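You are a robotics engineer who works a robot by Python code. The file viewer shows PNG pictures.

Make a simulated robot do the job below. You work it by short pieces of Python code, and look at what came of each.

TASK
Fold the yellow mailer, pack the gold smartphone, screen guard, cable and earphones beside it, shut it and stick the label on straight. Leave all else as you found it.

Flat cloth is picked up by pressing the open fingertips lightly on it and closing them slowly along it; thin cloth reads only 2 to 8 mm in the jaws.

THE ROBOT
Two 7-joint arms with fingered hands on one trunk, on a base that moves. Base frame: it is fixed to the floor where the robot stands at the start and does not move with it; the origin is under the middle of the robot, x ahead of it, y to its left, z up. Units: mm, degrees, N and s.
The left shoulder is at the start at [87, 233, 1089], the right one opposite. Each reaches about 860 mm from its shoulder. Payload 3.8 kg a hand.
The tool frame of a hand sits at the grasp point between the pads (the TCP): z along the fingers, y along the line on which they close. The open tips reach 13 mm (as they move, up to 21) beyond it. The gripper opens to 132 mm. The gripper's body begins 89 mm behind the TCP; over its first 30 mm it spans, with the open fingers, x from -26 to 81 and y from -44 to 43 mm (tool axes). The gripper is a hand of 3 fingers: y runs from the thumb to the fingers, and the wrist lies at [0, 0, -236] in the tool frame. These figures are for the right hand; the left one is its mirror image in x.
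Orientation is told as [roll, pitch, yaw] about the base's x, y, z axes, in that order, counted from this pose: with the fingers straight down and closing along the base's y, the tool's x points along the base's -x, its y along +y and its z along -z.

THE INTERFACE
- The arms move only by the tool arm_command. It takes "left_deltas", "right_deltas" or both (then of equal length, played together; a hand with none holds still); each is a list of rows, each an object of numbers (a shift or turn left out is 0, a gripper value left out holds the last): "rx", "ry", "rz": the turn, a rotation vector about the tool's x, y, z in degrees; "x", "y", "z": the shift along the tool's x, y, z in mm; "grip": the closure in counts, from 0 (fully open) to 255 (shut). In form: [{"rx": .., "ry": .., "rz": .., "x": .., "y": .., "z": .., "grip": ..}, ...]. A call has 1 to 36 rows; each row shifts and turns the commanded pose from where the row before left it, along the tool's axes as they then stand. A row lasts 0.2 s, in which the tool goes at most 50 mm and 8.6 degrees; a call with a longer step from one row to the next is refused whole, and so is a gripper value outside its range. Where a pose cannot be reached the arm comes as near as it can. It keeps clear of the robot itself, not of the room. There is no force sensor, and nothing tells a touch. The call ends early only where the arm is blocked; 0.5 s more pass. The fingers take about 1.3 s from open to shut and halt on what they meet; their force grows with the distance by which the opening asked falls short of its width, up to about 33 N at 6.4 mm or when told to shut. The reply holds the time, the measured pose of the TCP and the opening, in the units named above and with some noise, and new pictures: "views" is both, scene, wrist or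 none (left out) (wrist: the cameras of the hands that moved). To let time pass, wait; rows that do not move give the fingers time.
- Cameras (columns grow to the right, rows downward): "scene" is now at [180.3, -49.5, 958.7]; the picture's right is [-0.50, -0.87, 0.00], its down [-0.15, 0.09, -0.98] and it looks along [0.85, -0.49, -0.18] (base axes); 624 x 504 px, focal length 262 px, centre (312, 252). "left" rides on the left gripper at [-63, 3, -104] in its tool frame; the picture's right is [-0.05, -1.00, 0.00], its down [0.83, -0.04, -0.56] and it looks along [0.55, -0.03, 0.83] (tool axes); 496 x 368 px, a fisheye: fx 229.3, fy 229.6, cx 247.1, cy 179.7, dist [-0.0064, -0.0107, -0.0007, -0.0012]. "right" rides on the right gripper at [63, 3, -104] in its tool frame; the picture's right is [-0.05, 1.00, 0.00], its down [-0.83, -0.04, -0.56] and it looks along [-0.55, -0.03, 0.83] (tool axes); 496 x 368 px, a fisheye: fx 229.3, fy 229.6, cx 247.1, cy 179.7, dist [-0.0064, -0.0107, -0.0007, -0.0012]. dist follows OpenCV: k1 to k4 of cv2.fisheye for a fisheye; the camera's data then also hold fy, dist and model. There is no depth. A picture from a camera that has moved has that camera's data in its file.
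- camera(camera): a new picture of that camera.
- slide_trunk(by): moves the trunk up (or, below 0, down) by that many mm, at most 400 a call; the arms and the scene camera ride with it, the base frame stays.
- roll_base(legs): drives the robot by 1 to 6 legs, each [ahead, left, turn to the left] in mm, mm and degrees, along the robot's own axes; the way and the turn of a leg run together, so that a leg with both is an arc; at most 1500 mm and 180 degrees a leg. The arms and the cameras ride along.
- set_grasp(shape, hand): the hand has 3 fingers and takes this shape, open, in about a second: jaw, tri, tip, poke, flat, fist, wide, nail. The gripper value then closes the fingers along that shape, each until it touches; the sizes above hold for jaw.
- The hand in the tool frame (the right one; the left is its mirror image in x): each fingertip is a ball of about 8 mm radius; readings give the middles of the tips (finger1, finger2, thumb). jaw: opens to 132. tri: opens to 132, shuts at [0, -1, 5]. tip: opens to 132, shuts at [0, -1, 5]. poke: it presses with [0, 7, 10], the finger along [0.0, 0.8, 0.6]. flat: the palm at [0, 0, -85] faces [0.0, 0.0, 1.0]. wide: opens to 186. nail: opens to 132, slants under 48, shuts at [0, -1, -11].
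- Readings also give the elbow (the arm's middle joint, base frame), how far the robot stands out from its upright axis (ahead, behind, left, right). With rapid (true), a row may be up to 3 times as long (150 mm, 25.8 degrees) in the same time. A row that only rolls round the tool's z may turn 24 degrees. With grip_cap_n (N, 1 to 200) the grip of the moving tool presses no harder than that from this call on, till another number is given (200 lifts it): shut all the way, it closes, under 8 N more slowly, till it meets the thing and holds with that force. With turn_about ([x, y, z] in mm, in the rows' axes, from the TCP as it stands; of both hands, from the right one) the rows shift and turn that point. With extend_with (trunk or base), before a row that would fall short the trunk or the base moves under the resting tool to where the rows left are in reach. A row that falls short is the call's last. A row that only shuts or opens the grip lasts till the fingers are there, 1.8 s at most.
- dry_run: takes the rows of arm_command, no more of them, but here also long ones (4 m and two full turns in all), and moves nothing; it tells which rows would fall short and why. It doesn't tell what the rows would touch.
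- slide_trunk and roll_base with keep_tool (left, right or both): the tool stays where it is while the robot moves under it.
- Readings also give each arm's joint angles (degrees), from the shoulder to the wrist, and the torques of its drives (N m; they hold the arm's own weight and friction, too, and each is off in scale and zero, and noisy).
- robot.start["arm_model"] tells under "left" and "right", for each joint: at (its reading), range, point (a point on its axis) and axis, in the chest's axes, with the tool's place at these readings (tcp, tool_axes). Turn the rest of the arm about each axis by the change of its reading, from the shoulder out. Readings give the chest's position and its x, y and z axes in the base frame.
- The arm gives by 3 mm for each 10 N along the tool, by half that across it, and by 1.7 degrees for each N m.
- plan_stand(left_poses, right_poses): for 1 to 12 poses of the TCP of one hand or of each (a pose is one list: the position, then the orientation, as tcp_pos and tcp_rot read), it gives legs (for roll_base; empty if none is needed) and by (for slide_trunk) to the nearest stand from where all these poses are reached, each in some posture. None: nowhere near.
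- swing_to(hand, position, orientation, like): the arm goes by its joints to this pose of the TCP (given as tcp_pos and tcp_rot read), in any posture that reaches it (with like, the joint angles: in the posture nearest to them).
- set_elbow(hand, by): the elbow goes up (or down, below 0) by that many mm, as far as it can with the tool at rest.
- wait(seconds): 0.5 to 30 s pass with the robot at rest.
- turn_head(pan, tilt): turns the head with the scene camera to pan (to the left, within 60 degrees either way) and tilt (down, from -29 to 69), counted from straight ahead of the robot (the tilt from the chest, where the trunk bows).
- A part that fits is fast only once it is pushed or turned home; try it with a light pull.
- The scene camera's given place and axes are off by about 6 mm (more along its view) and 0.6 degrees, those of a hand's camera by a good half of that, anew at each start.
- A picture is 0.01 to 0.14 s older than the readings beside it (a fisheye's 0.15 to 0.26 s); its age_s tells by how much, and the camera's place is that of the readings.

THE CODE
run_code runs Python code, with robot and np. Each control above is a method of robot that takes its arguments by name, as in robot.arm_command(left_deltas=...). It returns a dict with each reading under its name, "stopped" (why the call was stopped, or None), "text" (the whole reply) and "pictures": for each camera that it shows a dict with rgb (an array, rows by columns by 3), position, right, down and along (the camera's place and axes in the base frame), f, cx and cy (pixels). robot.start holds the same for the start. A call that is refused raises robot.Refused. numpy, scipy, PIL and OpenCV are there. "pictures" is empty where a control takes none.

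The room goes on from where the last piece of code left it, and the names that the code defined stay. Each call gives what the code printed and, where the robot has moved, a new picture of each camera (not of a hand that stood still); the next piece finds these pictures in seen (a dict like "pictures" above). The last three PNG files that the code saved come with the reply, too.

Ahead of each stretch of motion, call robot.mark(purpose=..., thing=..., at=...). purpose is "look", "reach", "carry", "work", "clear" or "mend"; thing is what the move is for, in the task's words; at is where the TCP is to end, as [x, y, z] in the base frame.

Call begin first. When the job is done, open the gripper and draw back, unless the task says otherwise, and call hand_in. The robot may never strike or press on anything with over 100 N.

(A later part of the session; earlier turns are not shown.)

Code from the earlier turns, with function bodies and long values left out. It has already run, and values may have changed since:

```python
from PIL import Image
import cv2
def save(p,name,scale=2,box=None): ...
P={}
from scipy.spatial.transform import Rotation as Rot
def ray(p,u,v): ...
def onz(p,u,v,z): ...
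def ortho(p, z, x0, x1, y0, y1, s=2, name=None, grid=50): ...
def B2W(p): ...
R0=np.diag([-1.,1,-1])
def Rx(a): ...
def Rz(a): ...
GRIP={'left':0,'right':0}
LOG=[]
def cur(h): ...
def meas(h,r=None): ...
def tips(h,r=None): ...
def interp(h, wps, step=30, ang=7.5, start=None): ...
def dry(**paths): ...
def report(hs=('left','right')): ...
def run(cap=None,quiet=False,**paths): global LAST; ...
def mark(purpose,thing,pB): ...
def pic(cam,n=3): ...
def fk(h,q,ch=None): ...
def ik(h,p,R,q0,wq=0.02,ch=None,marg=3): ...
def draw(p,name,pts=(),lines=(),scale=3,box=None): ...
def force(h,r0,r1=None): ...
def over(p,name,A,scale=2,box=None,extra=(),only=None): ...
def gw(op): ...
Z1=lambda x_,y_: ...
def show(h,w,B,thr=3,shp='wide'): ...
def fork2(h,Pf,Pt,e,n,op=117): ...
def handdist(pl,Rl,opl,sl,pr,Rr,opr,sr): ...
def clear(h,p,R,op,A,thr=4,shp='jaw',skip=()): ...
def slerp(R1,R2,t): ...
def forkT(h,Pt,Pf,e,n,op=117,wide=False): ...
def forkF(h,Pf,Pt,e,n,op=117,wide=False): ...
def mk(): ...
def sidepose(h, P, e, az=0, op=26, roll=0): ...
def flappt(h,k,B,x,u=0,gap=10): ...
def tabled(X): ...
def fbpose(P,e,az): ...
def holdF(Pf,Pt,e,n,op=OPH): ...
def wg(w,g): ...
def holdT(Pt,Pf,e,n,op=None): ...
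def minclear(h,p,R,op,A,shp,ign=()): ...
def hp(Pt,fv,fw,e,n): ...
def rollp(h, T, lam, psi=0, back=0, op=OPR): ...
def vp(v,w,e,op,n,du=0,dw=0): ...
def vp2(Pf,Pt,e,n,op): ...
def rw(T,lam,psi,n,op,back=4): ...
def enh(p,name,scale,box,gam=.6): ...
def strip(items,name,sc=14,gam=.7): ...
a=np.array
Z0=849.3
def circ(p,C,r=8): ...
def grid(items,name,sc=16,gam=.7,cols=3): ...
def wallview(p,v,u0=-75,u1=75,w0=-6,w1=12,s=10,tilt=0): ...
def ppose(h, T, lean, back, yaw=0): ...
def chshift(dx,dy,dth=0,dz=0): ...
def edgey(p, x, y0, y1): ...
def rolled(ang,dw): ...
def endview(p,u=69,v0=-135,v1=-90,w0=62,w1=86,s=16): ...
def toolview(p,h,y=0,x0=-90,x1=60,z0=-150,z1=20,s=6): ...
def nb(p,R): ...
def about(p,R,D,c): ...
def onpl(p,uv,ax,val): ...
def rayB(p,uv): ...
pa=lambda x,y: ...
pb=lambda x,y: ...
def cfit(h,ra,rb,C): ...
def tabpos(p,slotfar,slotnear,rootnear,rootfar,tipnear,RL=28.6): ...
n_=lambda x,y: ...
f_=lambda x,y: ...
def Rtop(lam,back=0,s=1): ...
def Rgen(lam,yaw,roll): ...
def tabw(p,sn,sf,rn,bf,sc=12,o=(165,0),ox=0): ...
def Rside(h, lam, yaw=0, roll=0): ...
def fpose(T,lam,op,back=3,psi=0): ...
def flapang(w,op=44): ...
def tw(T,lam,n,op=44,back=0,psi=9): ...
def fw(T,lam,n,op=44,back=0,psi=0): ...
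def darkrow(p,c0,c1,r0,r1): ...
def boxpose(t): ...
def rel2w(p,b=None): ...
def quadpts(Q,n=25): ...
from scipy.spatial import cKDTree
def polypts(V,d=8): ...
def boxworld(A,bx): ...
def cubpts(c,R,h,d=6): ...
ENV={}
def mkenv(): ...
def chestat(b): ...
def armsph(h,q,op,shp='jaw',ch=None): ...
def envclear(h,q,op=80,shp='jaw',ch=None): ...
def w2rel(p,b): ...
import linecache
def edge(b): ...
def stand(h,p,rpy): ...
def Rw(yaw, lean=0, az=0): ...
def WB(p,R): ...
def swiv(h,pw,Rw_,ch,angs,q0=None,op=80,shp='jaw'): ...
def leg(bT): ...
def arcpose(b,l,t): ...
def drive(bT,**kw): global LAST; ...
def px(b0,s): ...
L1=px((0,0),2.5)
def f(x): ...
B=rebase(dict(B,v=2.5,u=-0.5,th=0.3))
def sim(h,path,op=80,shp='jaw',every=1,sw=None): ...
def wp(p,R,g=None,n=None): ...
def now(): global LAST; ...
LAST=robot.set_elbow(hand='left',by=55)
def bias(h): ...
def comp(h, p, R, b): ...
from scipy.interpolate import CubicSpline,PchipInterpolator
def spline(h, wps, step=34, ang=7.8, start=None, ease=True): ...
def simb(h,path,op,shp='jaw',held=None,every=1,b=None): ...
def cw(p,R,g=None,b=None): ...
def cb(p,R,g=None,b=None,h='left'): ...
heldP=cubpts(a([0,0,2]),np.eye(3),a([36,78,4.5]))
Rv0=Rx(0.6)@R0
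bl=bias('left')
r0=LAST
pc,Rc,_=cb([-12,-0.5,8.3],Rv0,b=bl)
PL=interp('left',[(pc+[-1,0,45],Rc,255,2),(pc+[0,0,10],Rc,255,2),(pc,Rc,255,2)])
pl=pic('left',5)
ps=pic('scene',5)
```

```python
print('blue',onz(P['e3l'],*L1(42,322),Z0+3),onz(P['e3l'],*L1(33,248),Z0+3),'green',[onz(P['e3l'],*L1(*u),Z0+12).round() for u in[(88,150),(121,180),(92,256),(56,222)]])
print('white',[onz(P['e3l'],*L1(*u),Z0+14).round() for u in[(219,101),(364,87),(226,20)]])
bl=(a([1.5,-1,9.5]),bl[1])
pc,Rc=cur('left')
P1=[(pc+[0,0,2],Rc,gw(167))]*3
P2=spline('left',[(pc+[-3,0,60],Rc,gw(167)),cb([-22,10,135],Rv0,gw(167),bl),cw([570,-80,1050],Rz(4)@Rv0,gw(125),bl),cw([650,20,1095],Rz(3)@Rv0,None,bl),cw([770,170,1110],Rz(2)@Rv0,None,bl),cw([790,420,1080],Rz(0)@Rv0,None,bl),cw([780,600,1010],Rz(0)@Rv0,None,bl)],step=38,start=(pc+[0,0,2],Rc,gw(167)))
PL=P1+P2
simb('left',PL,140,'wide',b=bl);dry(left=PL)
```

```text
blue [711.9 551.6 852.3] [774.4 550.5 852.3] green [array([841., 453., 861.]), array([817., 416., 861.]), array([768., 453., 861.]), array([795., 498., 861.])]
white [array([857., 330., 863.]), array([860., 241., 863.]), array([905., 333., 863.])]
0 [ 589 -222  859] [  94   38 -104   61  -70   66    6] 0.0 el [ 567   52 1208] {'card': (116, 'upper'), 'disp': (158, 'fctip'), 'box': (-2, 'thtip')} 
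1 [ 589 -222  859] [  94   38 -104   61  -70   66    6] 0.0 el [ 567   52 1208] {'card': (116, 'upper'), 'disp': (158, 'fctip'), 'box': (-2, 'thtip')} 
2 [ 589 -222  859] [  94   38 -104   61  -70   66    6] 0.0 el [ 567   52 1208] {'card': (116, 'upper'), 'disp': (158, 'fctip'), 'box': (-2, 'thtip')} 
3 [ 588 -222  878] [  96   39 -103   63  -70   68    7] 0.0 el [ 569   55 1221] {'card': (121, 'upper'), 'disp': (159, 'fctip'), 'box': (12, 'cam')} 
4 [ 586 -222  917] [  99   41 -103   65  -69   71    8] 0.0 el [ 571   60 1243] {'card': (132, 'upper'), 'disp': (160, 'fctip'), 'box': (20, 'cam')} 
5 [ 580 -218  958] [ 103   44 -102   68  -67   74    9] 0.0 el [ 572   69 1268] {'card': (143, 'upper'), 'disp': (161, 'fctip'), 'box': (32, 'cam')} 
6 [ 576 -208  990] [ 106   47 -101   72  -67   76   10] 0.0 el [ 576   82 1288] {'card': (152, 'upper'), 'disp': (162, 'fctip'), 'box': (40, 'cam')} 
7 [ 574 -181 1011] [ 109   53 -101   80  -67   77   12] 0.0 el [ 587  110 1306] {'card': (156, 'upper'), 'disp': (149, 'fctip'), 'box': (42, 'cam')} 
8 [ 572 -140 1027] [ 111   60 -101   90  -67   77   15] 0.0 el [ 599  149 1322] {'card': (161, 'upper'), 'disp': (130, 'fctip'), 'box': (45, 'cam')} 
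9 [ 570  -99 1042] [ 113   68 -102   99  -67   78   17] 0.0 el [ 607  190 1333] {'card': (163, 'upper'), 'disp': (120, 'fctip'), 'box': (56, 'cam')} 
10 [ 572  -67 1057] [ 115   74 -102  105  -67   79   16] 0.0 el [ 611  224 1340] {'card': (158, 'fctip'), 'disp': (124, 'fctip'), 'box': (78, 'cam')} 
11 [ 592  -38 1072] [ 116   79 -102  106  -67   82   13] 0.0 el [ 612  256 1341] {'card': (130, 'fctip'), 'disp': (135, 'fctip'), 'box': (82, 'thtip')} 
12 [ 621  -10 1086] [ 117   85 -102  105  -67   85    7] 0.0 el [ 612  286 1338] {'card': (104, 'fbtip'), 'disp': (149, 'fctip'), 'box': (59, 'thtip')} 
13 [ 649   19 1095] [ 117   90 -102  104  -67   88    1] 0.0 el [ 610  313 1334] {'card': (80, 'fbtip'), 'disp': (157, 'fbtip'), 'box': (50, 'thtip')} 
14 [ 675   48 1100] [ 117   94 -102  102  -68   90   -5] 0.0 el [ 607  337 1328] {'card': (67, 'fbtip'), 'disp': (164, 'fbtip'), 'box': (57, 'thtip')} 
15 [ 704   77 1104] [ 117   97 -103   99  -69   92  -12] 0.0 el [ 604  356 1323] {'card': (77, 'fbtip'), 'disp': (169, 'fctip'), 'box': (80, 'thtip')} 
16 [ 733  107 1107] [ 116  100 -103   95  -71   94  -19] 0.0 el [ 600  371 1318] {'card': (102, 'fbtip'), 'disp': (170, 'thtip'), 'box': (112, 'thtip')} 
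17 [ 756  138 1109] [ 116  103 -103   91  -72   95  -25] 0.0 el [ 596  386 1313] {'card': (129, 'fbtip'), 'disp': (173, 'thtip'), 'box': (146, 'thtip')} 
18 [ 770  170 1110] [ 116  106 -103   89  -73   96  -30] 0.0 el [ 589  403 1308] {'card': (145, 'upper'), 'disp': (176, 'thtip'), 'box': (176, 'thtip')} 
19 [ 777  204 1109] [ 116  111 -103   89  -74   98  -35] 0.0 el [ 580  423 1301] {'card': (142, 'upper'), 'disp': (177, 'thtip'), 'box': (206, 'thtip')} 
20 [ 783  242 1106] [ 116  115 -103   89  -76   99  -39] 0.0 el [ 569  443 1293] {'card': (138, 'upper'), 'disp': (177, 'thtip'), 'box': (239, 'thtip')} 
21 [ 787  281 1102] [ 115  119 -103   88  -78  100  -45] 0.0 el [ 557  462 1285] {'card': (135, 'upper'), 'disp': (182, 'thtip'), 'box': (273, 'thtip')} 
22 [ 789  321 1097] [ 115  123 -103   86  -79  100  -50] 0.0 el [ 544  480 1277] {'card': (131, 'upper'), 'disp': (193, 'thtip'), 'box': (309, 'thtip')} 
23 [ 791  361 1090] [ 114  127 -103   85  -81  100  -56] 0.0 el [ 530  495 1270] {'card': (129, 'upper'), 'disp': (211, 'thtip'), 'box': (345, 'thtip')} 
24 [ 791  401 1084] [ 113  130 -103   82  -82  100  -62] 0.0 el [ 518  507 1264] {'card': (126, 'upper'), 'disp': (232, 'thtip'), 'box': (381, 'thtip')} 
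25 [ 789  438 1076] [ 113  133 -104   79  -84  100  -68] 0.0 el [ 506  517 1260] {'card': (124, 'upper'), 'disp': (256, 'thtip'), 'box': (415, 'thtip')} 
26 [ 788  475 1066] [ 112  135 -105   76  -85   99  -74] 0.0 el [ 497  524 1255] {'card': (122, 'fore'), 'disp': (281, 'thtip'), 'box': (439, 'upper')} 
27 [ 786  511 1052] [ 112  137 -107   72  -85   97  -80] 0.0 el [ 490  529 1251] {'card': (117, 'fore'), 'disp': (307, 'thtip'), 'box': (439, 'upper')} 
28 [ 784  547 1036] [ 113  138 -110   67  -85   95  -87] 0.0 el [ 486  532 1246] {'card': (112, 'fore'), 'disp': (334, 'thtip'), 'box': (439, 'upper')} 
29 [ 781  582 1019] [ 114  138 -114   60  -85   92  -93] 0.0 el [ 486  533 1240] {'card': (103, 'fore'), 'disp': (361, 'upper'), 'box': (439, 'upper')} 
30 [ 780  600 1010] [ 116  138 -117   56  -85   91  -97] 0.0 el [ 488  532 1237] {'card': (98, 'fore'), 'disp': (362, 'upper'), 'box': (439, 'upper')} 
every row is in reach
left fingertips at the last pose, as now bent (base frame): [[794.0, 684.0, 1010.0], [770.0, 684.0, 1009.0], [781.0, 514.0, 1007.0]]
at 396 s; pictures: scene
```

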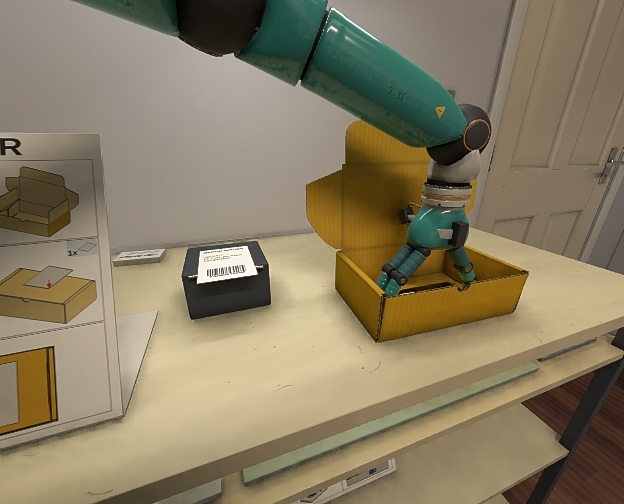

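```python
mark('clear','gold smartphone',PL[6][0])
run(left=PL[:7],cap=16,quiet=True)
pl=pic('left',3);P['e7l']=pl;save(pl,'a.png',2)
robot.mark(purpose='reach',thing='screen guard',at=[790,600,860])
run(left=PL[7:])
print(LAST['left_elbow'],envclear('left',LAST['left_joint angles'],125))
pl=pic('left',6);P['e8l']=pl;save(pl,'l.png',2.5)
ortho(pl,Z0+3,680,940,380,720,3.5,'o.png',grid=20)
```

```text
left at [254.  799.1 157. ] err [ 3.2 -1.5  5.8] rot [-0.6 -0.3 -0.2] w 125.0 q [ 113  137 -118   56  -82   90  -97] 
   tips [[272.5, 867.7, 151.9], [248.3, 870.1, 153.5], [247.5, 727.1, 151.8]]
[490.7, 530.7, 1242.8] {'card': (101, 'fore'), 'disp': (360, 'upper'), 'box': (438, 'upper')}
at 404 s; pictures: scene, left, a.png, l.png, o.png
```

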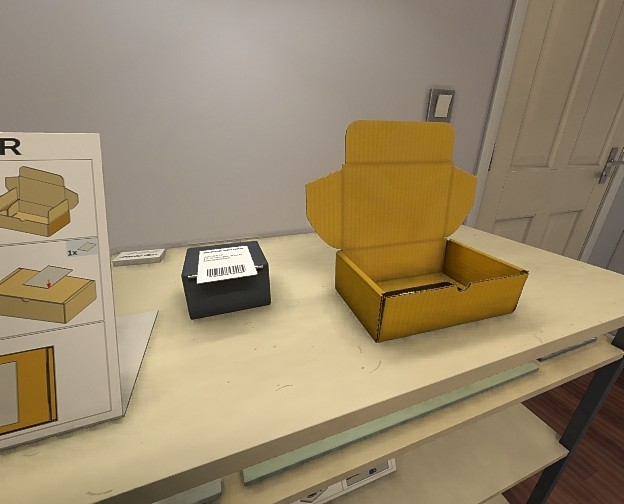

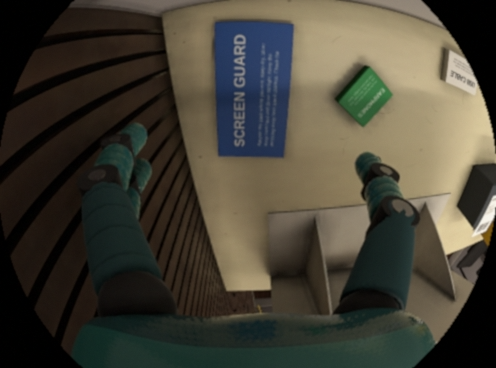

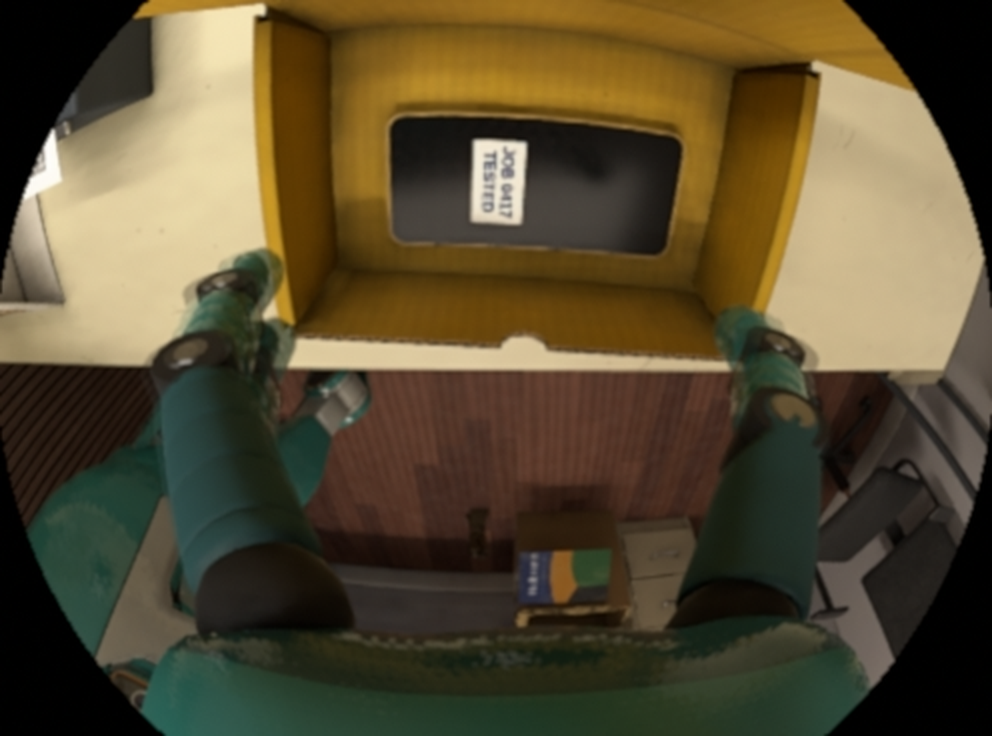

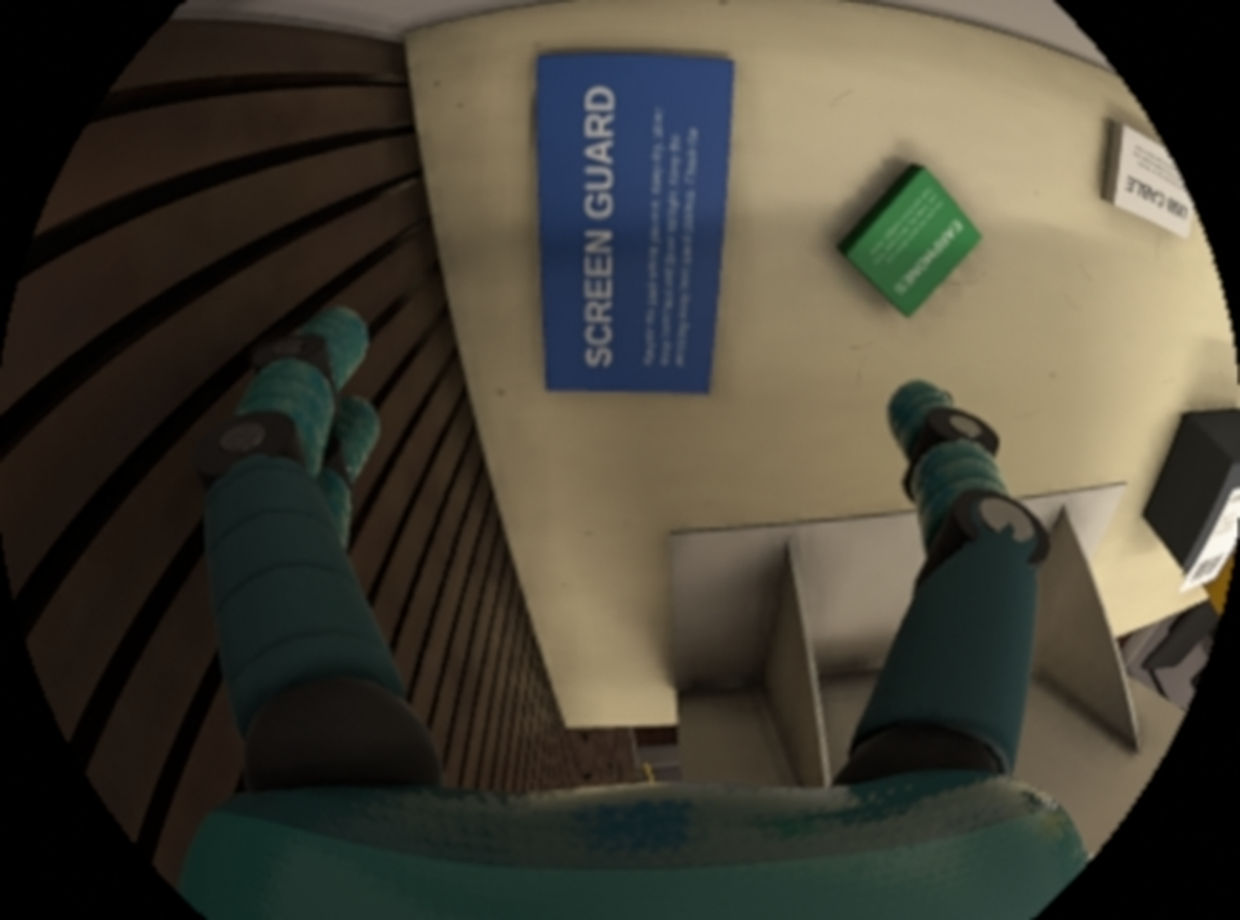

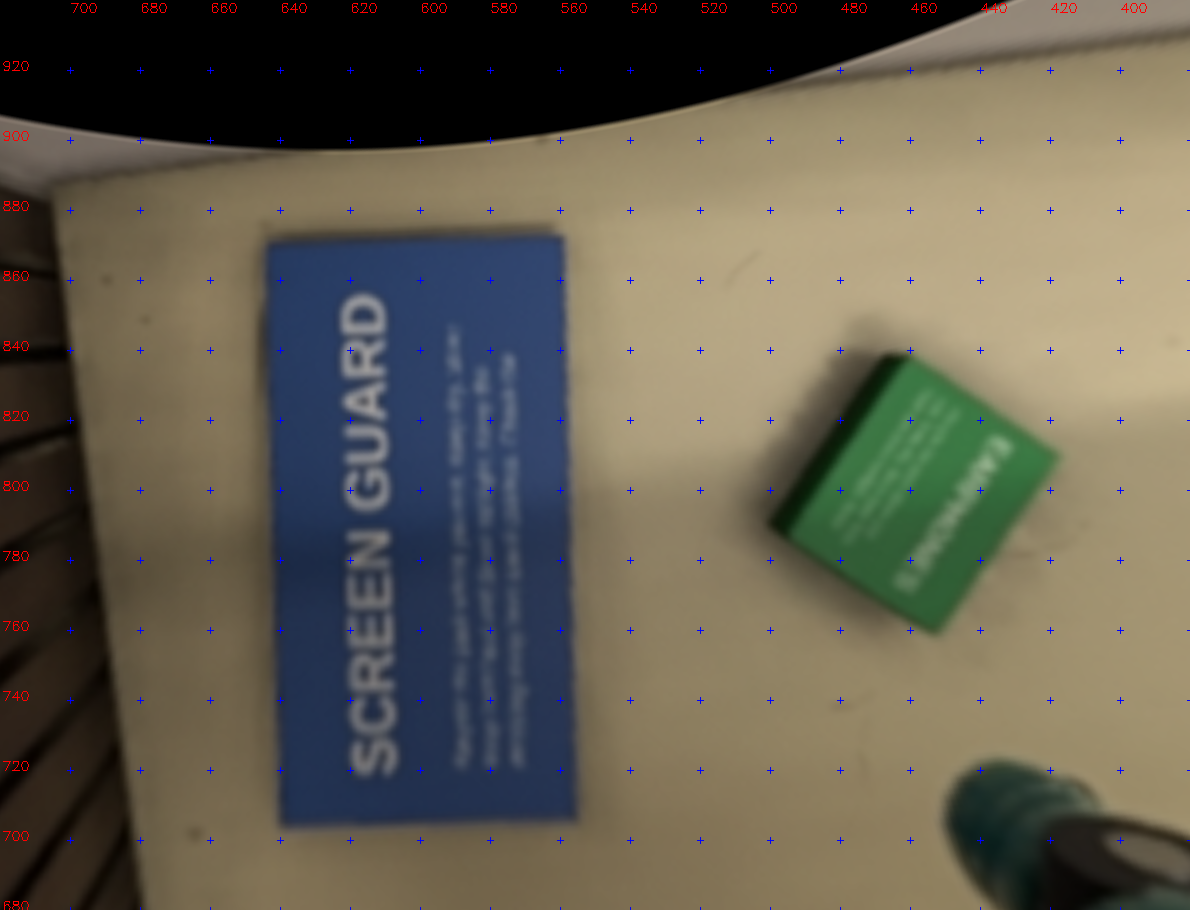

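```python
def onback(p,u,v):
    o,d=ray(p,u,v);n=a([np.cos(np.radians(7.5)),np.sin(np.radians(7.5)),0]);return o+d*((a([905,593,0])-o)@n)/(d@n)
print(onback(P['s1'],356/2,160/2),onback(P['s2'],372/2,350/2),onback(P['e1s'],55/2,240/2),onback(P['e1l'],*L1(1145,452)),onback(P['e1l'],*L1(1215,620)))
enh(P['e0s'],'a.png',16,(72,208,125,240),0.8)
enh(P['e8l'],'b.png',8,(200,5,310,165),0.7)
enh(P['e3l'],'c.png',10,(0,50,60,140),0.7)
```

```text
[ 888.8  716.1 1244.1] [ 888.9  715.2 1110.7] [ 888.3  719.5 1121.2] [884.5 748.5 838.3] [ 886.6  732.8 1139. ]
at 404 s; pictures: a.png, b.png, c.png
```

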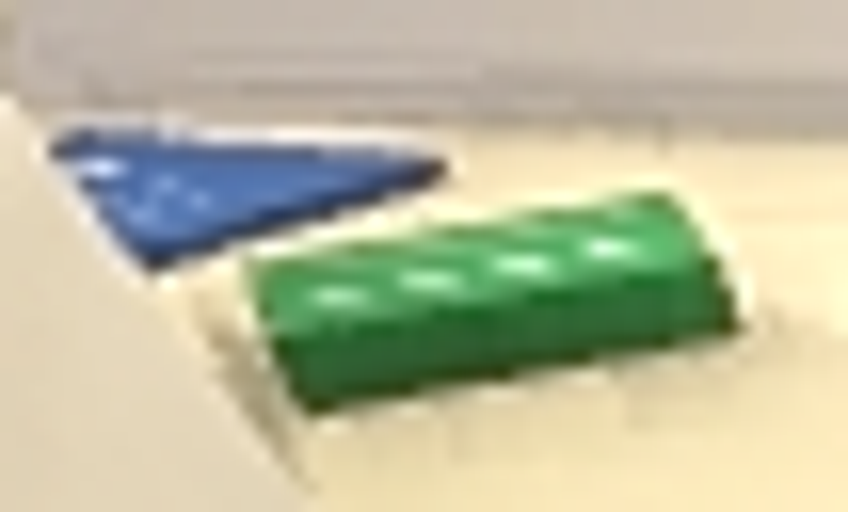

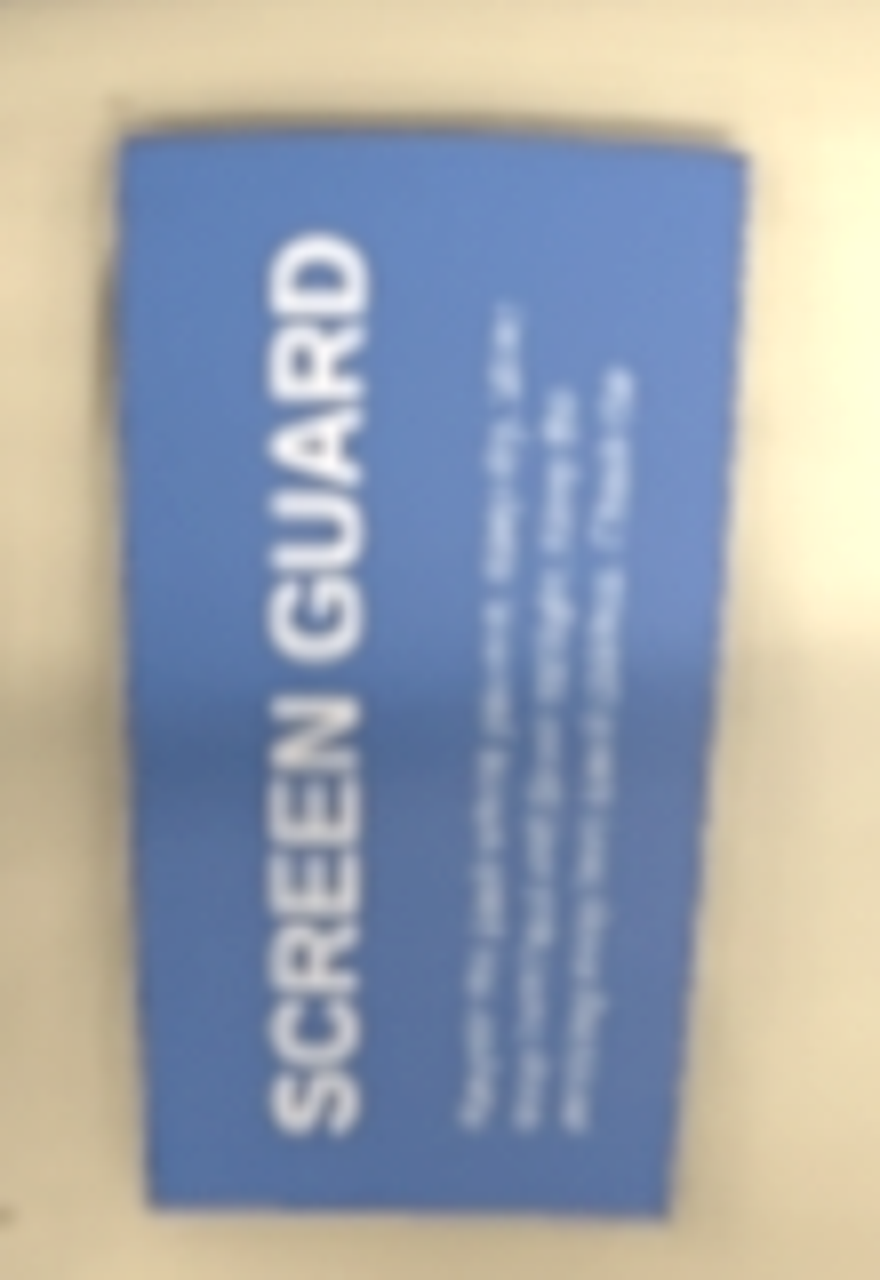

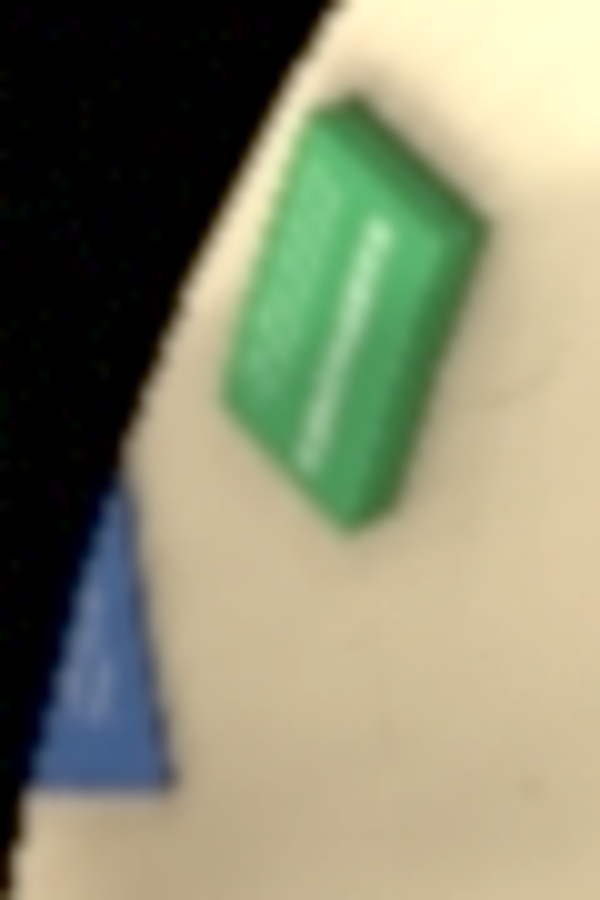

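```python
for h in('left','right'):
    for l in LOG:
        if l[h+'_shape']=='nail': print(h,l['t'],l[h+'_width'],np.round(l[h+'_fingertips'],1).tolist(),np.round(l[h+'_tcp_pos'][2]-Z0,1),l[h+'_tcp_rot'])
enh(P['e1s'],'a.png',12,(175,0,285,75),0.7)
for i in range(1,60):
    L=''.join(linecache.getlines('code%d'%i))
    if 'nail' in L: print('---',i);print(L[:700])
```

```text
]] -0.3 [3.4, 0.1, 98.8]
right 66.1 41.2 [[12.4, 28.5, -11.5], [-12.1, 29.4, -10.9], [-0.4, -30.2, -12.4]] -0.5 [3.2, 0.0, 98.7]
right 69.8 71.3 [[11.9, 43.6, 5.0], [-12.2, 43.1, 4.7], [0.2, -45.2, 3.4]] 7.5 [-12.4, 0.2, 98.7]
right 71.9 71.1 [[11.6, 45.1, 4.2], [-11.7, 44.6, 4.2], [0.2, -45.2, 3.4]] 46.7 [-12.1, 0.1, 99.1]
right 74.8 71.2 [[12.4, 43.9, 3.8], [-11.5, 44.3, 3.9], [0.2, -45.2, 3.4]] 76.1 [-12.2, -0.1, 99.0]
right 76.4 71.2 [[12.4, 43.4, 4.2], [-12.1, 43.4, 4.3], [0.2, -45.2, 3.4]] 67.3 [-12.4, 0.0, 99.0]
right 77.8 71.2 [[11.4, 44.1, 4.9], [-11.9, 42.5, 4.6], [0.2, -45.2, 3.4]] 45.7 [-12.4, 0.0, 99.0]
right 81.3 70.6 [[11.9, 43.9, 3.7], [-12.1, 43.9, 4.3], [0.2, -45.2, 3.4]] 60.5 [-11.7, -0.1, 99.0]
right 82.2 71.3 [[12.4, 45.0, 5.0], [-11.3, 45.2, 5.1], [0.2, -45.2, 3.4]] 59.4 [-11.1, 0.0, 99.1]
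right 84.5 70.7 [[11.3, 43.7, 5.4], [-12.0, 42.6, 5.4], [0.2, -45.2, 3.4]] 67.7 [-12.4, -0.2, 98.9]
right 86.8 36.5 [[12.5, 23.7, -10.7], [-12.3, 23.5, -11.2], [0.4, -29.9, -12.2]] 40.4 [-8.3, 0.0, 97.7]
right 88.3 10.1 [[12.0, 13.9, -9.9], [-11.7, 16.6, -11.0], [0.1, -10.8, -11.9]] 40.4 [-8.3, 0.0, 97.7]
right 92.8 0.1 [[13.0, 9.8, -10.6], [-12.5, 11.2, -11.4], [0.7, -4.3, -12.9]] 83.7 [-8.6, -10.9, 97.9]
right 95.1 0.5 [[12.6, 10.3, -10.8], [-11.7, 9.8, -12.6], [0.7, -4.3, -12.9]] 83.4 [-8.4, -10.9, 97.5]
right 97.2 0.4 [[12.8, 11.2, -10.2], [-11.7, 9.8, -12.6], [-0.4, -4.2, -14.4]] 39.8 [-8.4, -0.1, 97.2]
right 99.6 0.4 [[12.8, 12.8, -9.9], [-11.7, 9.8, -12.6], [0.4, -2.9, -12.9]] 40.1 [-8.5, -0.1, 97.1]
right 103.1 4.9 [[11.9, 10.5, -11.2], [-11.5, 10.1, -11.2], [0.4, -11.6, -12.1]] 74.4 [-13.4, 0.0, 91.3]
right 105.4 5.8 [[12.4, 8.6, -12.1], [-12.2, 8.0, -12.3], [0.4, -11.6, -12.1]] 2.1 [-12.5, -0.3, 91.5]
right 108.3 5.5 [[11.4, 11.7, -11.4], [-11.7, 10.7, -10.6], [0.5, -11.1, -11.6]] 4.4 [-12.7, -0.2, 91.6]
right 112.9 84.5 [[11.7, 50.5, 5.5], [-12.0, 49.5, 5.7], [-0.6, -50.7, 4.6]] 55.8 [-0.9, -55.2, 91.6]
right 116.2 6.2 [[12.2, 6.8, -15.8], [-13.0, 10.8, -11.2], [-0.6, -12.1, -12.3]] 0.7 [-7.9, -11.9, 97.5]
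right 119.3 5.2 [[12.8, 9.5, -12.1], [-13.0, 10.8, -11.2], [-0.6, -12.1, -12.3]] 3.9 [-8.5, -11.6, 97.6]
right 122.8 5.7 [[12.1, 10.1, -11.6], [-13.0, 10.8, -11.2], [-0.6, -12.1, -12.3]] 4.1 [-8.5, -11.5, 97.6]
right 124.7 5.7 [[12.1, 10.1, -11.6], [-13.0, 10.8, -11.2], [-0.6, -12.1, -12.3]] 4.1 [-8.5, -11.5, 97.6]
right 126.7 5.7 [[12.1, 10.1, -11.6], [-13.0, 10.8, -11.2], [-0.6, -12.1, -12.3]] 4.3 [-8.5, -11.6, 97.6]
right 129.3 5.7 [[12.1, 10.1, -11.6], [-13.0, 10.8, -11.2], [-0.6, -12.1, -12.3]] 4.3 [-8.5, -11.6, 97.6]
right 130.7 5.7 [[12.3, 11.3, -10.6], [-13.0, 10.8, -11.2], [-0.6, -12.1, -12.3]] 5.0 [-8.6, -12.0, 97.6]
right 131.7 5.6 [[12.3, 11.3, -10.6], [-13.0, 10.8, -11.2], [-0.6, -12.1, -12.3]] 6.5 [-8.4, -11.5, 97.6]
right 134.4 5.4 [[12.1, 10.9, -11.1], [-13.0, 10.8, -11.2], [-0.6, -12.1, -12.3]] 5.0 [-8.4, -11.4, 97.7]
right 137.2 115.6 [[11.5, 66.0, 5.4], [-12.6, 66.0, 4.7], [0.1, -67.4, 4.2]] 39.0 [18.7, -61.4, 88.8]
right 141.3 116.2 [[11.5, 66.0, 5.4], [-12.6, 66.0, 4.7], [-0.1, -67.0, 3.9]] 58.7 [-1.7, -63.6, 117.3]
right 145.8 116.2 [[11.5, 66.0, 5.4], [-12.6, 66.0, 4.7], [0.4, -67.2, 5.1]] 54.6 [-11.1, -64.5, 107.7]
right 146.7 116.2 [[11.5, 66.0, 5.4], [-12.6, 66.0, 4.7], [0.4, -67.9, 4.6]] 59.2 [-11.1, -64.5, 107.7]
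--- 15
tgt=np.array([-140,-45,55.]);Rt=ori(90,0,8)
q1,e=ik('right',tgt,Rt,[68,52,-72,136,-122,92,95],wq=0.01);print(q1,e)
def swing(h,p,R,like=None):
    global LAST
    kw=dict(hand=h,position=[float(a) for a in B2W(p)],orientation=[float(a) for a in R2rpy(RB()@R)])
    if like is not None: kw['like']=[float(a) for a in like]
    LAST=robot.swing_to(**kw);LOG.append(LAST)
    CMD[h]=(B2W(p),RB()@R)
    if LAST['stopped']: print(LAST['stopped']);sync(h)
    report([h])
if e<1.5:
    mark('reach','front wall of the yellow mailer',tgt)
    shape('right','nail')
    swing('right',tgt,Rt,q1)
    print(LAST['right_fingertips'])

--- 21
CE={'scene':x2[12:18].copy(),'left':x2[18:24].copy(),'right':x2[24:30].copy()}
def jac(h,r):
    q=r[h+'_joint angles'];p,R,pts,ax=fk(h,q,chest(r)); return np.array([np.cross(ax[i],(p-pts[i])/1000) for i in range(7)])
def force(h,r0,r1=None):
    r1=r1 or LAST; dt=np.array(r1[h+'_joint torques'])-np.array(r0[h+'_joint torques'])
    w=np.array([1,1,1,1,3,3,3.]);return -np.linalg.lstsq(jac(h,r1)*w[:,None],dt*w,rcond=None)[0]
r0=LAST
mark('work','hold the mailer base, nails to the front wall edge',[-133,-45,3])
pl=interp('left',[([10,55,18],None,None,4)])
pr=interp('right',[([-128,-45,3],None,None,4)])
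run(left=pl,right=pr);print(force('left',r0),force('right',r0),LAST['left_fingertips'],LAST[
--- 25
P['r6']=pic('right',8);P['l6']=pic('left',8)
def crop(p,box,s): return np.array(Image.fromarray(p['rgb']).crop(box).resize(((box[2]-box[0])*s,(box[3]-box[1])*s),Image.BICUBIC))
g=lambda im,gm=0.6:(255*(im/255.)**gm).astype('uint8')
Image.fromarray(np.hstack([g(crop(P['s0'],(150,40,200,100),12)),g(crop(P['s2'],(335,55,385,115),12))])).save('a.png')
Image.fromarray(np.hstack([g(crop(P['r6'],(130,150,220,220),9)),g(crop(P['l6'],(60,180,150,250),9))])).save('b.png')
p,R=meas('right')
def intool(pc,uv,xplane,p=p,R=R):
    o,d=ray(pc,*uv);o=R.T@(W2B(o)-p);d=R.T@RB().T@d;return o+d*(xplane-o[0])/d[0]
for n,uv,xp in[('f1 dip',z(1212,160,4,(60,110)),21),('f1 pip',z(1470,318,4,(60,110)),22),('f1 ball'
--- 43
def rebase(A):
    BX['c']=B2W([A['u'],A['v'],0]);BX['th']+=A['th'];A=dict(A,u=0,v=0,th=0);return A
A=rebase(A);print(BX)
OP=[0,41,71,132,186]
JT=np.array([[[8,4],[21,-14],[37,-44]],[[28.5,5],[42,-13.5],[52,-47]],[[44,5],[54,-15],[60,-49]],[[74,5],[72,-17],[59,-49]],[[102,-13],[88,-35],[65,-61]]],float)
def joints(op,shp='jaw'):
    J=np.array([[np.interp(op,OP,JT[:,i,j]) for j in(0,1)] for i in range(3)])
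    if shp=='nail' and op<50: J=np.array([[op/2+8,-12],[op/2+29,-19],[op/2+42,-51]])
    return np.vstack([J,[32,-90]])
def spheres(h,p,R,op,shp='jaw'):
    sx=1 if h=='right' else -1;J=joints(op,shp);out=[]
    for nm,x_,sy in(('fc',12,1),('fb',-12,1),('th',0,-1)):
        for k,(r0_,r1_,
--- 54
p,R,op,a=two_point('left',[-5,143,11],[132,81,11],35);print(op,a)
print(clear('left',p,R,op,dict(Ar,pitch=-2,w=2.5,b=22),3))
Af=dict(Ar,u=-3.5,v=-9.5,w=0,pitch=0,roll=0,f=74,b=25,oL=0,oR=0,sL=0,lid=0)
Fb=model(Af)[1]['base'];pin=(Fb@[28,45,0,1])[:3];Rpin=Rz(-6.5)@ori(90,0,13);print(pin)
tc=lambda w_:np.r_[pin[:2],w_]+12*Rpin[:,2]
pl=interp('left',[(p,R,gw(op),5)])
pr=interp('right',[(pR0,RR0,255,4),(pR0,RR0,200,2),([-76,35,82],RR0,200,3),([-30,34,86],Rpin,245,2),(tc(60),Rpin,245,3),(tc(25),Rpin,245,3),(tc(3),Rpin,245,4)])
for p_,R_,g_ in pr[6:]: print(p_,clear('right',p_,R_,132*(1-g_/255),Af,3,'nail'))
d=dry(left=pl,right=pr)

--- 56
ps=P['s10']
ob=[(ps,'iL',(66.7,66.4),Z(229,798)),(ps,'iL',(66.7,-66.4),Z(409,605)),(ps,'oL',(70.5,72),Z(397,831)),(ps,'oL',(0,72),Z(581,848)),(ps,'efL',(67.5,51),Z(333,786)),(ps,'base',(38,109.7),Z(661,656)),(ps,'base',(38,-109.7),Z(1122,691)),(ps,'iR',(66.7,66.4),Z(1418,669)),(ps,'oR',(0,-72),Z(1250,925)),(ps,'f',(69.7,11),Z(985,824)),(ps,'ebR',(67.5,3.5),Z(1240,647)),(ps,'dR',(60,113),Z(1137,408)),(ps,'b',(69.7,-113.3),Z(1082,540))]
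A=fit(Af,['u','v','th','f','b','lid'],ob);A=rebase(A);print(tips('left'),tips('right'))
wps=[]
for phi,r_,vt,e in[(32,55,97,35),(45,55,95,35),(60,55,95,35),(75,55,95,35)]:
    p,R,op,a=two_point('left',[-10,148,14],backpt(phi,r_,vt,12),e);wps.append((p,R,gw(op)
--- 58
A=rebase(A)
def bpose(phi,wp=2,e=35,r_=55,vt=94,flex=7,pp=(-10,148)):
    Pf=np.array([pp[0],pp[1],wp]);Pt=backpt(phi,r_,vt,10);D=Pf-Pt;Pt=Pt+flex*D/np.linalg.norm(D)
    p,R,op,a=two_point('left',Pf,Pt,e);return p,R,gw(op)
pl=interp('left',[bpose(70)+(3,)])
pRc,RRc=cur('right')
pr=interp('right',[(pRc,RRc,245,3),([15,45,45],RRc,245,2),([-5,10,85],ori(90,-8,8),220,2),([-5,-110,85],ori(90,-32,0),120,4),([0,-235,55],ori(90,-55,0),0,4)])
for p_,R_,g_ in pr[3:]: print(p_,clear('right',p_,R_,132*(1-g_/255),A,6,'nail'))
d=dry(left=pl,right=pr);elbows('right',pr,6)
at 404 s; pictures: a.png
```

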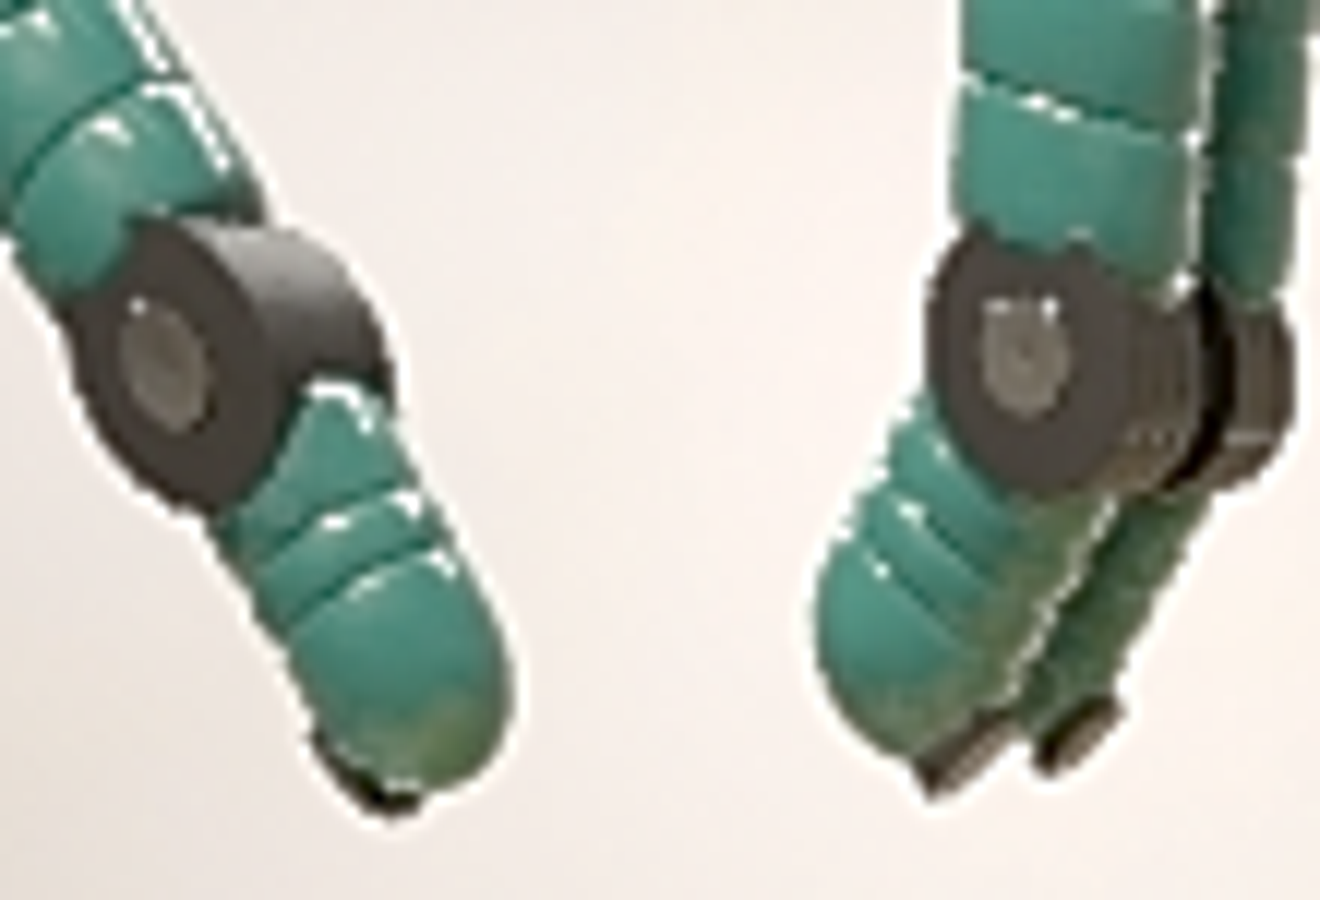

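```python
tu=a([np.cos(np.radians(7.5)),np.sin(np.radians(7.5)),0]);tv=a([-tu[1],tu[0],0]);CN=a([888,714,0.])
def mkwalls():
    ENV['wall']=cKDTree(np.vstack([quadpts(a([CN+[0,0,800],CN-900*tu+[0,0,800],CN-900*tu+[0,0,1500],CN+[0,0,1500]]),110),quadpts(a([CN+[0,0,800],CN-1200*tv+[0,0,800],CN-1200*tv+[0,0,1500],CN+[0,0,1500]]),130)]))
mkwalls()
GD=a([788.6,600,0]);Rg=Rz(1.3)@R0
PL=interp('left',[cw(GD+[0,0,Z0+70],Rg,gw(102))+(3,),cw(GD+[0,0,Z0+34],Rg,gw(102))+(2,),cw(GD+[0,0,Z0+12],Rg,gw(102))+(1,)])
simb('left',PL,102);dry(left=PL)
```

```text
0 [784 600 977] [ 118  137 -125   55  -82   86  -97] 0.0 el [ 494  529 1231] {'card': (86, 'fore'), 'disp': (362, 'upper'), 'box': (439, 'upper'), 'wall': (25, 'fbL1')} 
1 [786 600 948] [ 123  138 -132   53  -82   83  -98] 0.0 el [ 498  526 1218] {'card': (69, 'fore'), 'disp': (363, 'upper'), 'box': (440, 'upper'), 'wall': (26, 'fbL1')} 
2 [789 600 919] [ 129  138 -139   50  -82   80  -98] 0.0 el [ 504  522 1204] {'card': (52, 'fore'), 'disp': (364, 'upper'), 'box': (442, 'upper'), 'wall': (26, 'fbL1')} 
3 [789 600 901] [ 132  138 -143   49  -83   78  -99] 0.0 el [ 506  520 1194] {'card': (40, 'fore'), 'disp': (364, 'upper'), 'box': (443, 'upper'), 'wall': (26, 'fbL1')} 
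4 [789 600 883] [ 138  141 -144   47  -88   79  -99] 0.0 el [ 507  517 1176] {'card': (23, 'fore'), 'disp': (363, 'upper'), 'box': (445, 'upper'), 'wall': (26, 'fbL1')} 
5 [789 600 861] [ 146  143 -144   44  -95   80 -101] 0.0 el [ 509  511 1153] {'card': (1, 'fore'), 'disp': (360, 'upper'), 'box': (448, 'upper'), 'wall': (26, 'fbL1')} 
every row is in reach
left fingertips at the last pose, as now bent (base frame): [[799.0, 671.0, 857.0], [775.0, 671.0, 858.0], [790.0, 528.0, 858.0]]
at 404 s; pictures: scene
```

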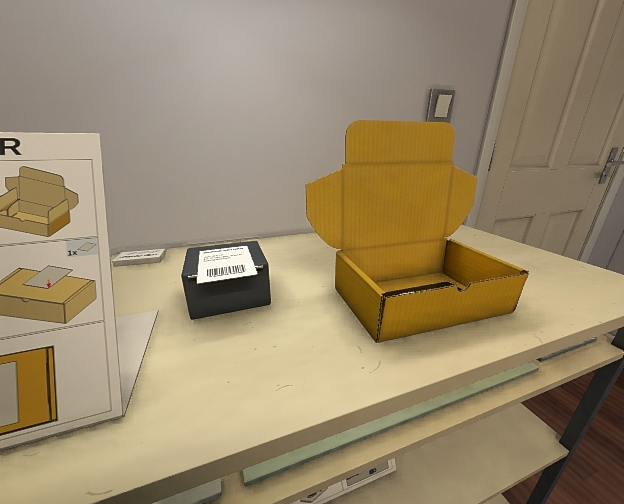

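```python
q0=LAST['left_joint angles']
def swivs(h,pw,R_,q0,angs,ch=None):
    q=q0
    for an in angs:
        o=swiv(h,pw,R_,ch,[an],q0=q)[0];q=o[1];print(o)
print('hover');swivs('left',B2W(meas('left')[0]),Rg,q0,[0,10,20,30,40,50,60,75,90,110])
print('bottom');swivs('left',GD+[0,0,Z0+12.5],Rg,q0,[20,30,40,50,60,75,90,110])
print('bottom lean 6');swivs('left',GD+[0,0,Z0+12.5],Rw(1.3,6),q0,[20,30,40,50,60,75,90,110])
```

```text
hover
(0, [120, 139, -117, 55, -88, 93, -96], 0.0, [491, 531, 1228], (91, 'fore'))
(10, [112, 137, -119, 55, -80, 89, -97], 0.0, [491, 529, 1245], (103, 'fore'))
(20, [103, 135, -120, 55, -71, 84, -98], 0.0, [493, 525, 1263], (117, 'fore'))
(30, [94, 133, -120, 56, -62, 80, -100], 0.0, [497, 518, 1281], (130, 'fore'))
(40, [84, 131, -119, 56, -53, 76, -102], 0.0, [502, 509, 1297], (142, 'fore'))
(50, [72, 129, -117, 57, -43, 73, -105], 0.0, [509, 498, 1310], (151, 'fore'))
(60, [59, 127, -114, 57, -33, 70, -109], 0.0, [517, 485, 1322], (159, 'fore'))
(75, [37, 125, -105, 58, -18, 67, -115], 0.0, [531, 464, 1333], (168, 'fore'))
(90, [12, 124, -94, 58, -2, 66, -122], 0.0, [546, 442, 1337], (167, 'upper'))
(110, [-22, 125, -77, 58, 19, 67, -131], 0.0, [566, 413, 1332], (161, 'upper'))
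bottom
(20, [145, 143, -144, 44, -95, 80, -100], 0.3, [508, 511, 1154], (2, 'fore'))
(30, [146, 143, -144, 44, -95, 80, -101], 0.3, [509, 511, 1154], (2, 'fore'))
(40, [146, 143, -144, 44, -96, 80, -101], 0.7, [510, 510, 1153], (2, 'fore'))
(50, [147, 143, -144, 43, -96, 80, -101], 1.2, [511, 509, 1152], (1, 'fore'))
(60, [148, 143, -144, 42, -97, 81, -102], 1.8, [513, 507, 1151], (1, 'fore'))
(75, [149, 143, -144, 41, -98, 81, -102], 2.6, [514, 505, 1150], (1, 'fore'))
(90, [151, 144, -142, 41, -101, 83, -103], 3.1, [515, 503, 1145], (-1, 'fore'))
(110, [151, 144, -142, 41, -101, 83, -103], 3.1, [515, 503, 1145], (-1, 'fore'))
bottom lean 6
(20, [131, 144, -144, 56, -84, 68, -96], 0.3, [483, 534, 1178], (15, 'fore'))
(30, [130, 144, -144, 56, -84, 68, -96], 0.5, [483, 534, 1178], (15, 'fore'))
(40, [131, 144, -144, 56, -84, 68, -96], 0.6, [483, 534, 1178], (16, 'fore'))
(50, [131, 144, -144, 56, -84, 68, -96], 0.6, [484, 533, 1178], (15, 'fore'))
(60, [131, 144, -144, 55, -84, 68, -97], 0.8, [485, 533, 1177], (15, 'fore'))
(75, [132, 144, -144, 55, -85, 69, -97], 1.6, [486, 532, 1175], (14, 'fore'))
(90, [133, 144, -144, 54, -86, 70, -97], 2.5, [487, 530, 1172], (13, 'fore'))
(110, [134, 144, -144, 53, -87, 70, -98], 3.1, [488, 530, 1170], (11, 'fore'))
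at 404 s; pictures: none, as the robot has not moved
```

```python
print('bottom');swivs('left',GD+[0,0,Z0+12.5],Rg,[12,124,-94,58,-2,66,-122],[110,100,90,80,70,60,50,40])
Ppath=interp('left',[cw(GD+[0,0,Z0+70],Rg,gw(102))+(3,),cw(GD+[0,0,Z0+34],Rg,gw(102))+(2,),cw(GD+[0,0,Z0+12],Rg,gw(102))+(1,)])
b=bias('left')
for qs in ([72,129,-117,57,-43,73,-105],[37,125,-105,58,-18,67,-115],[12,124,-94,58,-2,66,-122]):
    q=a(qs,float)
    for p_,R_,g_ in Ppath:
        q,e=ik('left',p_+b[0],b[1]@R_,q);print(q.round().astype(int),round(e,1),B2W(fk('left',q)[2][3]).round(),envclear('left',q,102)['card'])
    print()
```

```text
bottom
(110, [-21, 107, -60, 53, -2, 54, -121], 0.1, [571, 463, 1250], (84, 'fore'))
(100, [-17, 107, -65, 53, -2, 54, -121], 0.1, [571, 461, 1250], (85, 'fore'))
(90, [-13, 107, -69, 53, -1, 54, -121], 0.0, [572, 460, 1250], (85, 'fore'))
(80, [-52, 103, -20, 51, -15, 55, -114], 0.0, [557, 482, 1246], (78, 'fore'))
(70, [-56, 100, -8, 51, -24, 56, -110], 0.0, [549, 493, 1242], (74, 'fore'))
(60, [-57, 96, 2, 51, -36, 58, -106], 0.0, [540, 506, 1234], (66, 'fore'))
(50, [-56, 92, 9, 51, -46, 61, -102], 0.0, [530, 518, 1224], (57, 'fore'))
(40, [-54, 87, 16, 51, -57, 65, -99], 0.0, [521, 528, 1211], (46, 'fore'))
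[  74  126 -124   57  -40   68 -107] 0.0 [ 518.  494. 1302.] (138, 'fore')
[  77  123 -133   56  -35   64 -109] 0.0 [ 531.  487. 1292.] (124, 'fore')
[  78  118 -144   54  -23   60 -114] 0.0 [ 549.  473. 1282.] (113, 'fore')
[  68  113 -144   54  -10   57 -120] 0.0 [ 564.  459. 1276.] (108, 'fore')
[  60  110 -144   53   -1   55 -124] 0.0 [ 576.  448. 1265.] (100, 'fore')
[  54  105 -144   52    9   54 -128] 0.0 [ 586.  439. 1248.] (87, 'fore')

[  37  122 -108   58  -16   63 -117] 0.0 [ 540.  463. 1321.] (152, 'fore')
[  37  119 -111   57  -12   61 -118] 0.0 [ 551.  460. 1305.] (136, 'fore')
[  36  115 -115   56   -7   58 -120] 0.0 [ 562.  456. 1288.] (119, 'fore')
[  35  113 -116   55   -4   57 -122] 0.0 [ 568.  454. 1277.] (110, 'fore')
[  34  110 -117   54   -1   55 -123] 0.0 [ 574.  451. 1265.] (100, 'fore')
[  32  107 -118   53    3   54 -125] 0.0 [ 580.  448. 1250.] (86, 'fore')

[  12  121  -94   58   -3   63 -122] 0.0 [ 552.  445. 1324.] (156, 'fore')
[  12  118  -94   58   -2   60 -122] 0.0 [ 559.  448. 1307.] (139, 'fore')
[  12  114  -95   56   -1   58 -122] 0.0 [ 566.  451. 1288.] (121, 'fore')
[  12  112  -95   56    0   56 -123] 0.0 [ 570.  452. 1277.] (110, 'fore')
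[  11  110  -95   55    0   55 -123] 0.0 [ 573.  453. 1266.] (100, 'fore')
[  11  107  -95   54    1   54 -123] 0.0 [ 576.  454. 1250.] (86, 'fore')
at 404 s; pictures: none, as the robot has not moved
```

```python
LAST=robot.set_elbow(hand='left',by=90);LOG.append(LAST);print(LAST['stopped'],LAST['left_elbow']);report(['left'])
PL=interp('left',[cw(GD+[0,0,Z0+70],Rg,gw(104))+(3,),cw(GD+[0,0,Z0+42],Rg,gw(104))+(2,)])
simb('left',PL,102)
if LAST['left_elbow'][2]>1305:
    run(left=PL)
    print(LAST['left_elbow'],envclear('left',LAST['left_joint angles'],104),LAST['left_fingertips'])
    pl=pic('left',6);P['e9l']=pl;draw(pl,'l.png',list(tips('left')),[],2.5)
    im=ortho(pl,Z0+4,690,890,510,690,5,None,grid=20)
    for t in B2W(tips('left')): cv2.circle(im,(int((690-t[1])*5),int((890-t[0])*5)),40,(255,0,0),1)
    Image.fromarray(im).save('o.png')
```

```text
None [517.1, 480.9, 1326.4]
left at [254. 799. 157.] err [ 3.2 -1.7  5.8] rot [-0.6 -0.3 -0.2] w 125.0 q [  54  127 -111   58  -31   69 -111] 
   tips [[272.6, 867.5, 151.9], [248.4, 870.0, 153.5], [247.6, 727.0, 151.8]]
0 [784 600 977] [  55  124 -117   58  -27   65 -112] 0.0 el [ 530  477 1315] {'card': (147, 'fore'), 'disp': (349, 'upper'), 'box': (434, 'upper'), 'wall': (25, 'fbL1')} 
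1 [786 600 948] [  56  120 -123   57  -21   62 -115] 0.0 el [ 543  471 1302] {'card': (132, 'fore'), 'disp': (349, 'upper'), 'box': (434, 'upper'), 'wall': (26, 'fbL1')} 
2 [789 600 919] [  55  116 -129   55  -13   59 -118] 0.0 el [ 558  462 1286] {'card': (118, 'fore'), 'disp': (349, 'upper'), 'box': (434, 'upper'), 'wall': (26, 'fbL1')} 
3 [789 600 905] [  54  114 -131   55   -8   57 -120] 0.0 el [ 564  457 1279] {'card': (111, 'fore'), 'disp': (348, 'upper'), 'box': (434, 'upper'), 'wall': (26, 'fbL1')} 
4 [789 600 891] [  52  111 -134   54   -4   56 -122] 0.0 el [ 571  453 1270] {'card': (104, 'fore'), 'disp': (346, 'upper'), 'box': (433, 'upper'), 'wall': (26, 'fbL1')} 
left at [260.8 797.8  43.6] err [ 3.2 -2.8  7.4] rot [-0.7 -0.3 -0. ] w 101.6 q [  55  112 -135   55   -5   56 -121] 
   tips [[277.1, 855.9, 37.5], [252.7, 857.2, 38.5], [257.4, 738.0, 38.9]]
[571.5, 452.7, 1271.9] {'card': (105, 'fore'), 'disp': (347, 'upper'), 'box': (433, 'upper'), 'wall': (26, 'fbL1')} [[-12.7, 59.0, 6.0], [11.7, 58.8, 5.0], [-0.3, -59.9, 4.8]]
at 408 s; pictures: scene, left, l.png, o.png
```

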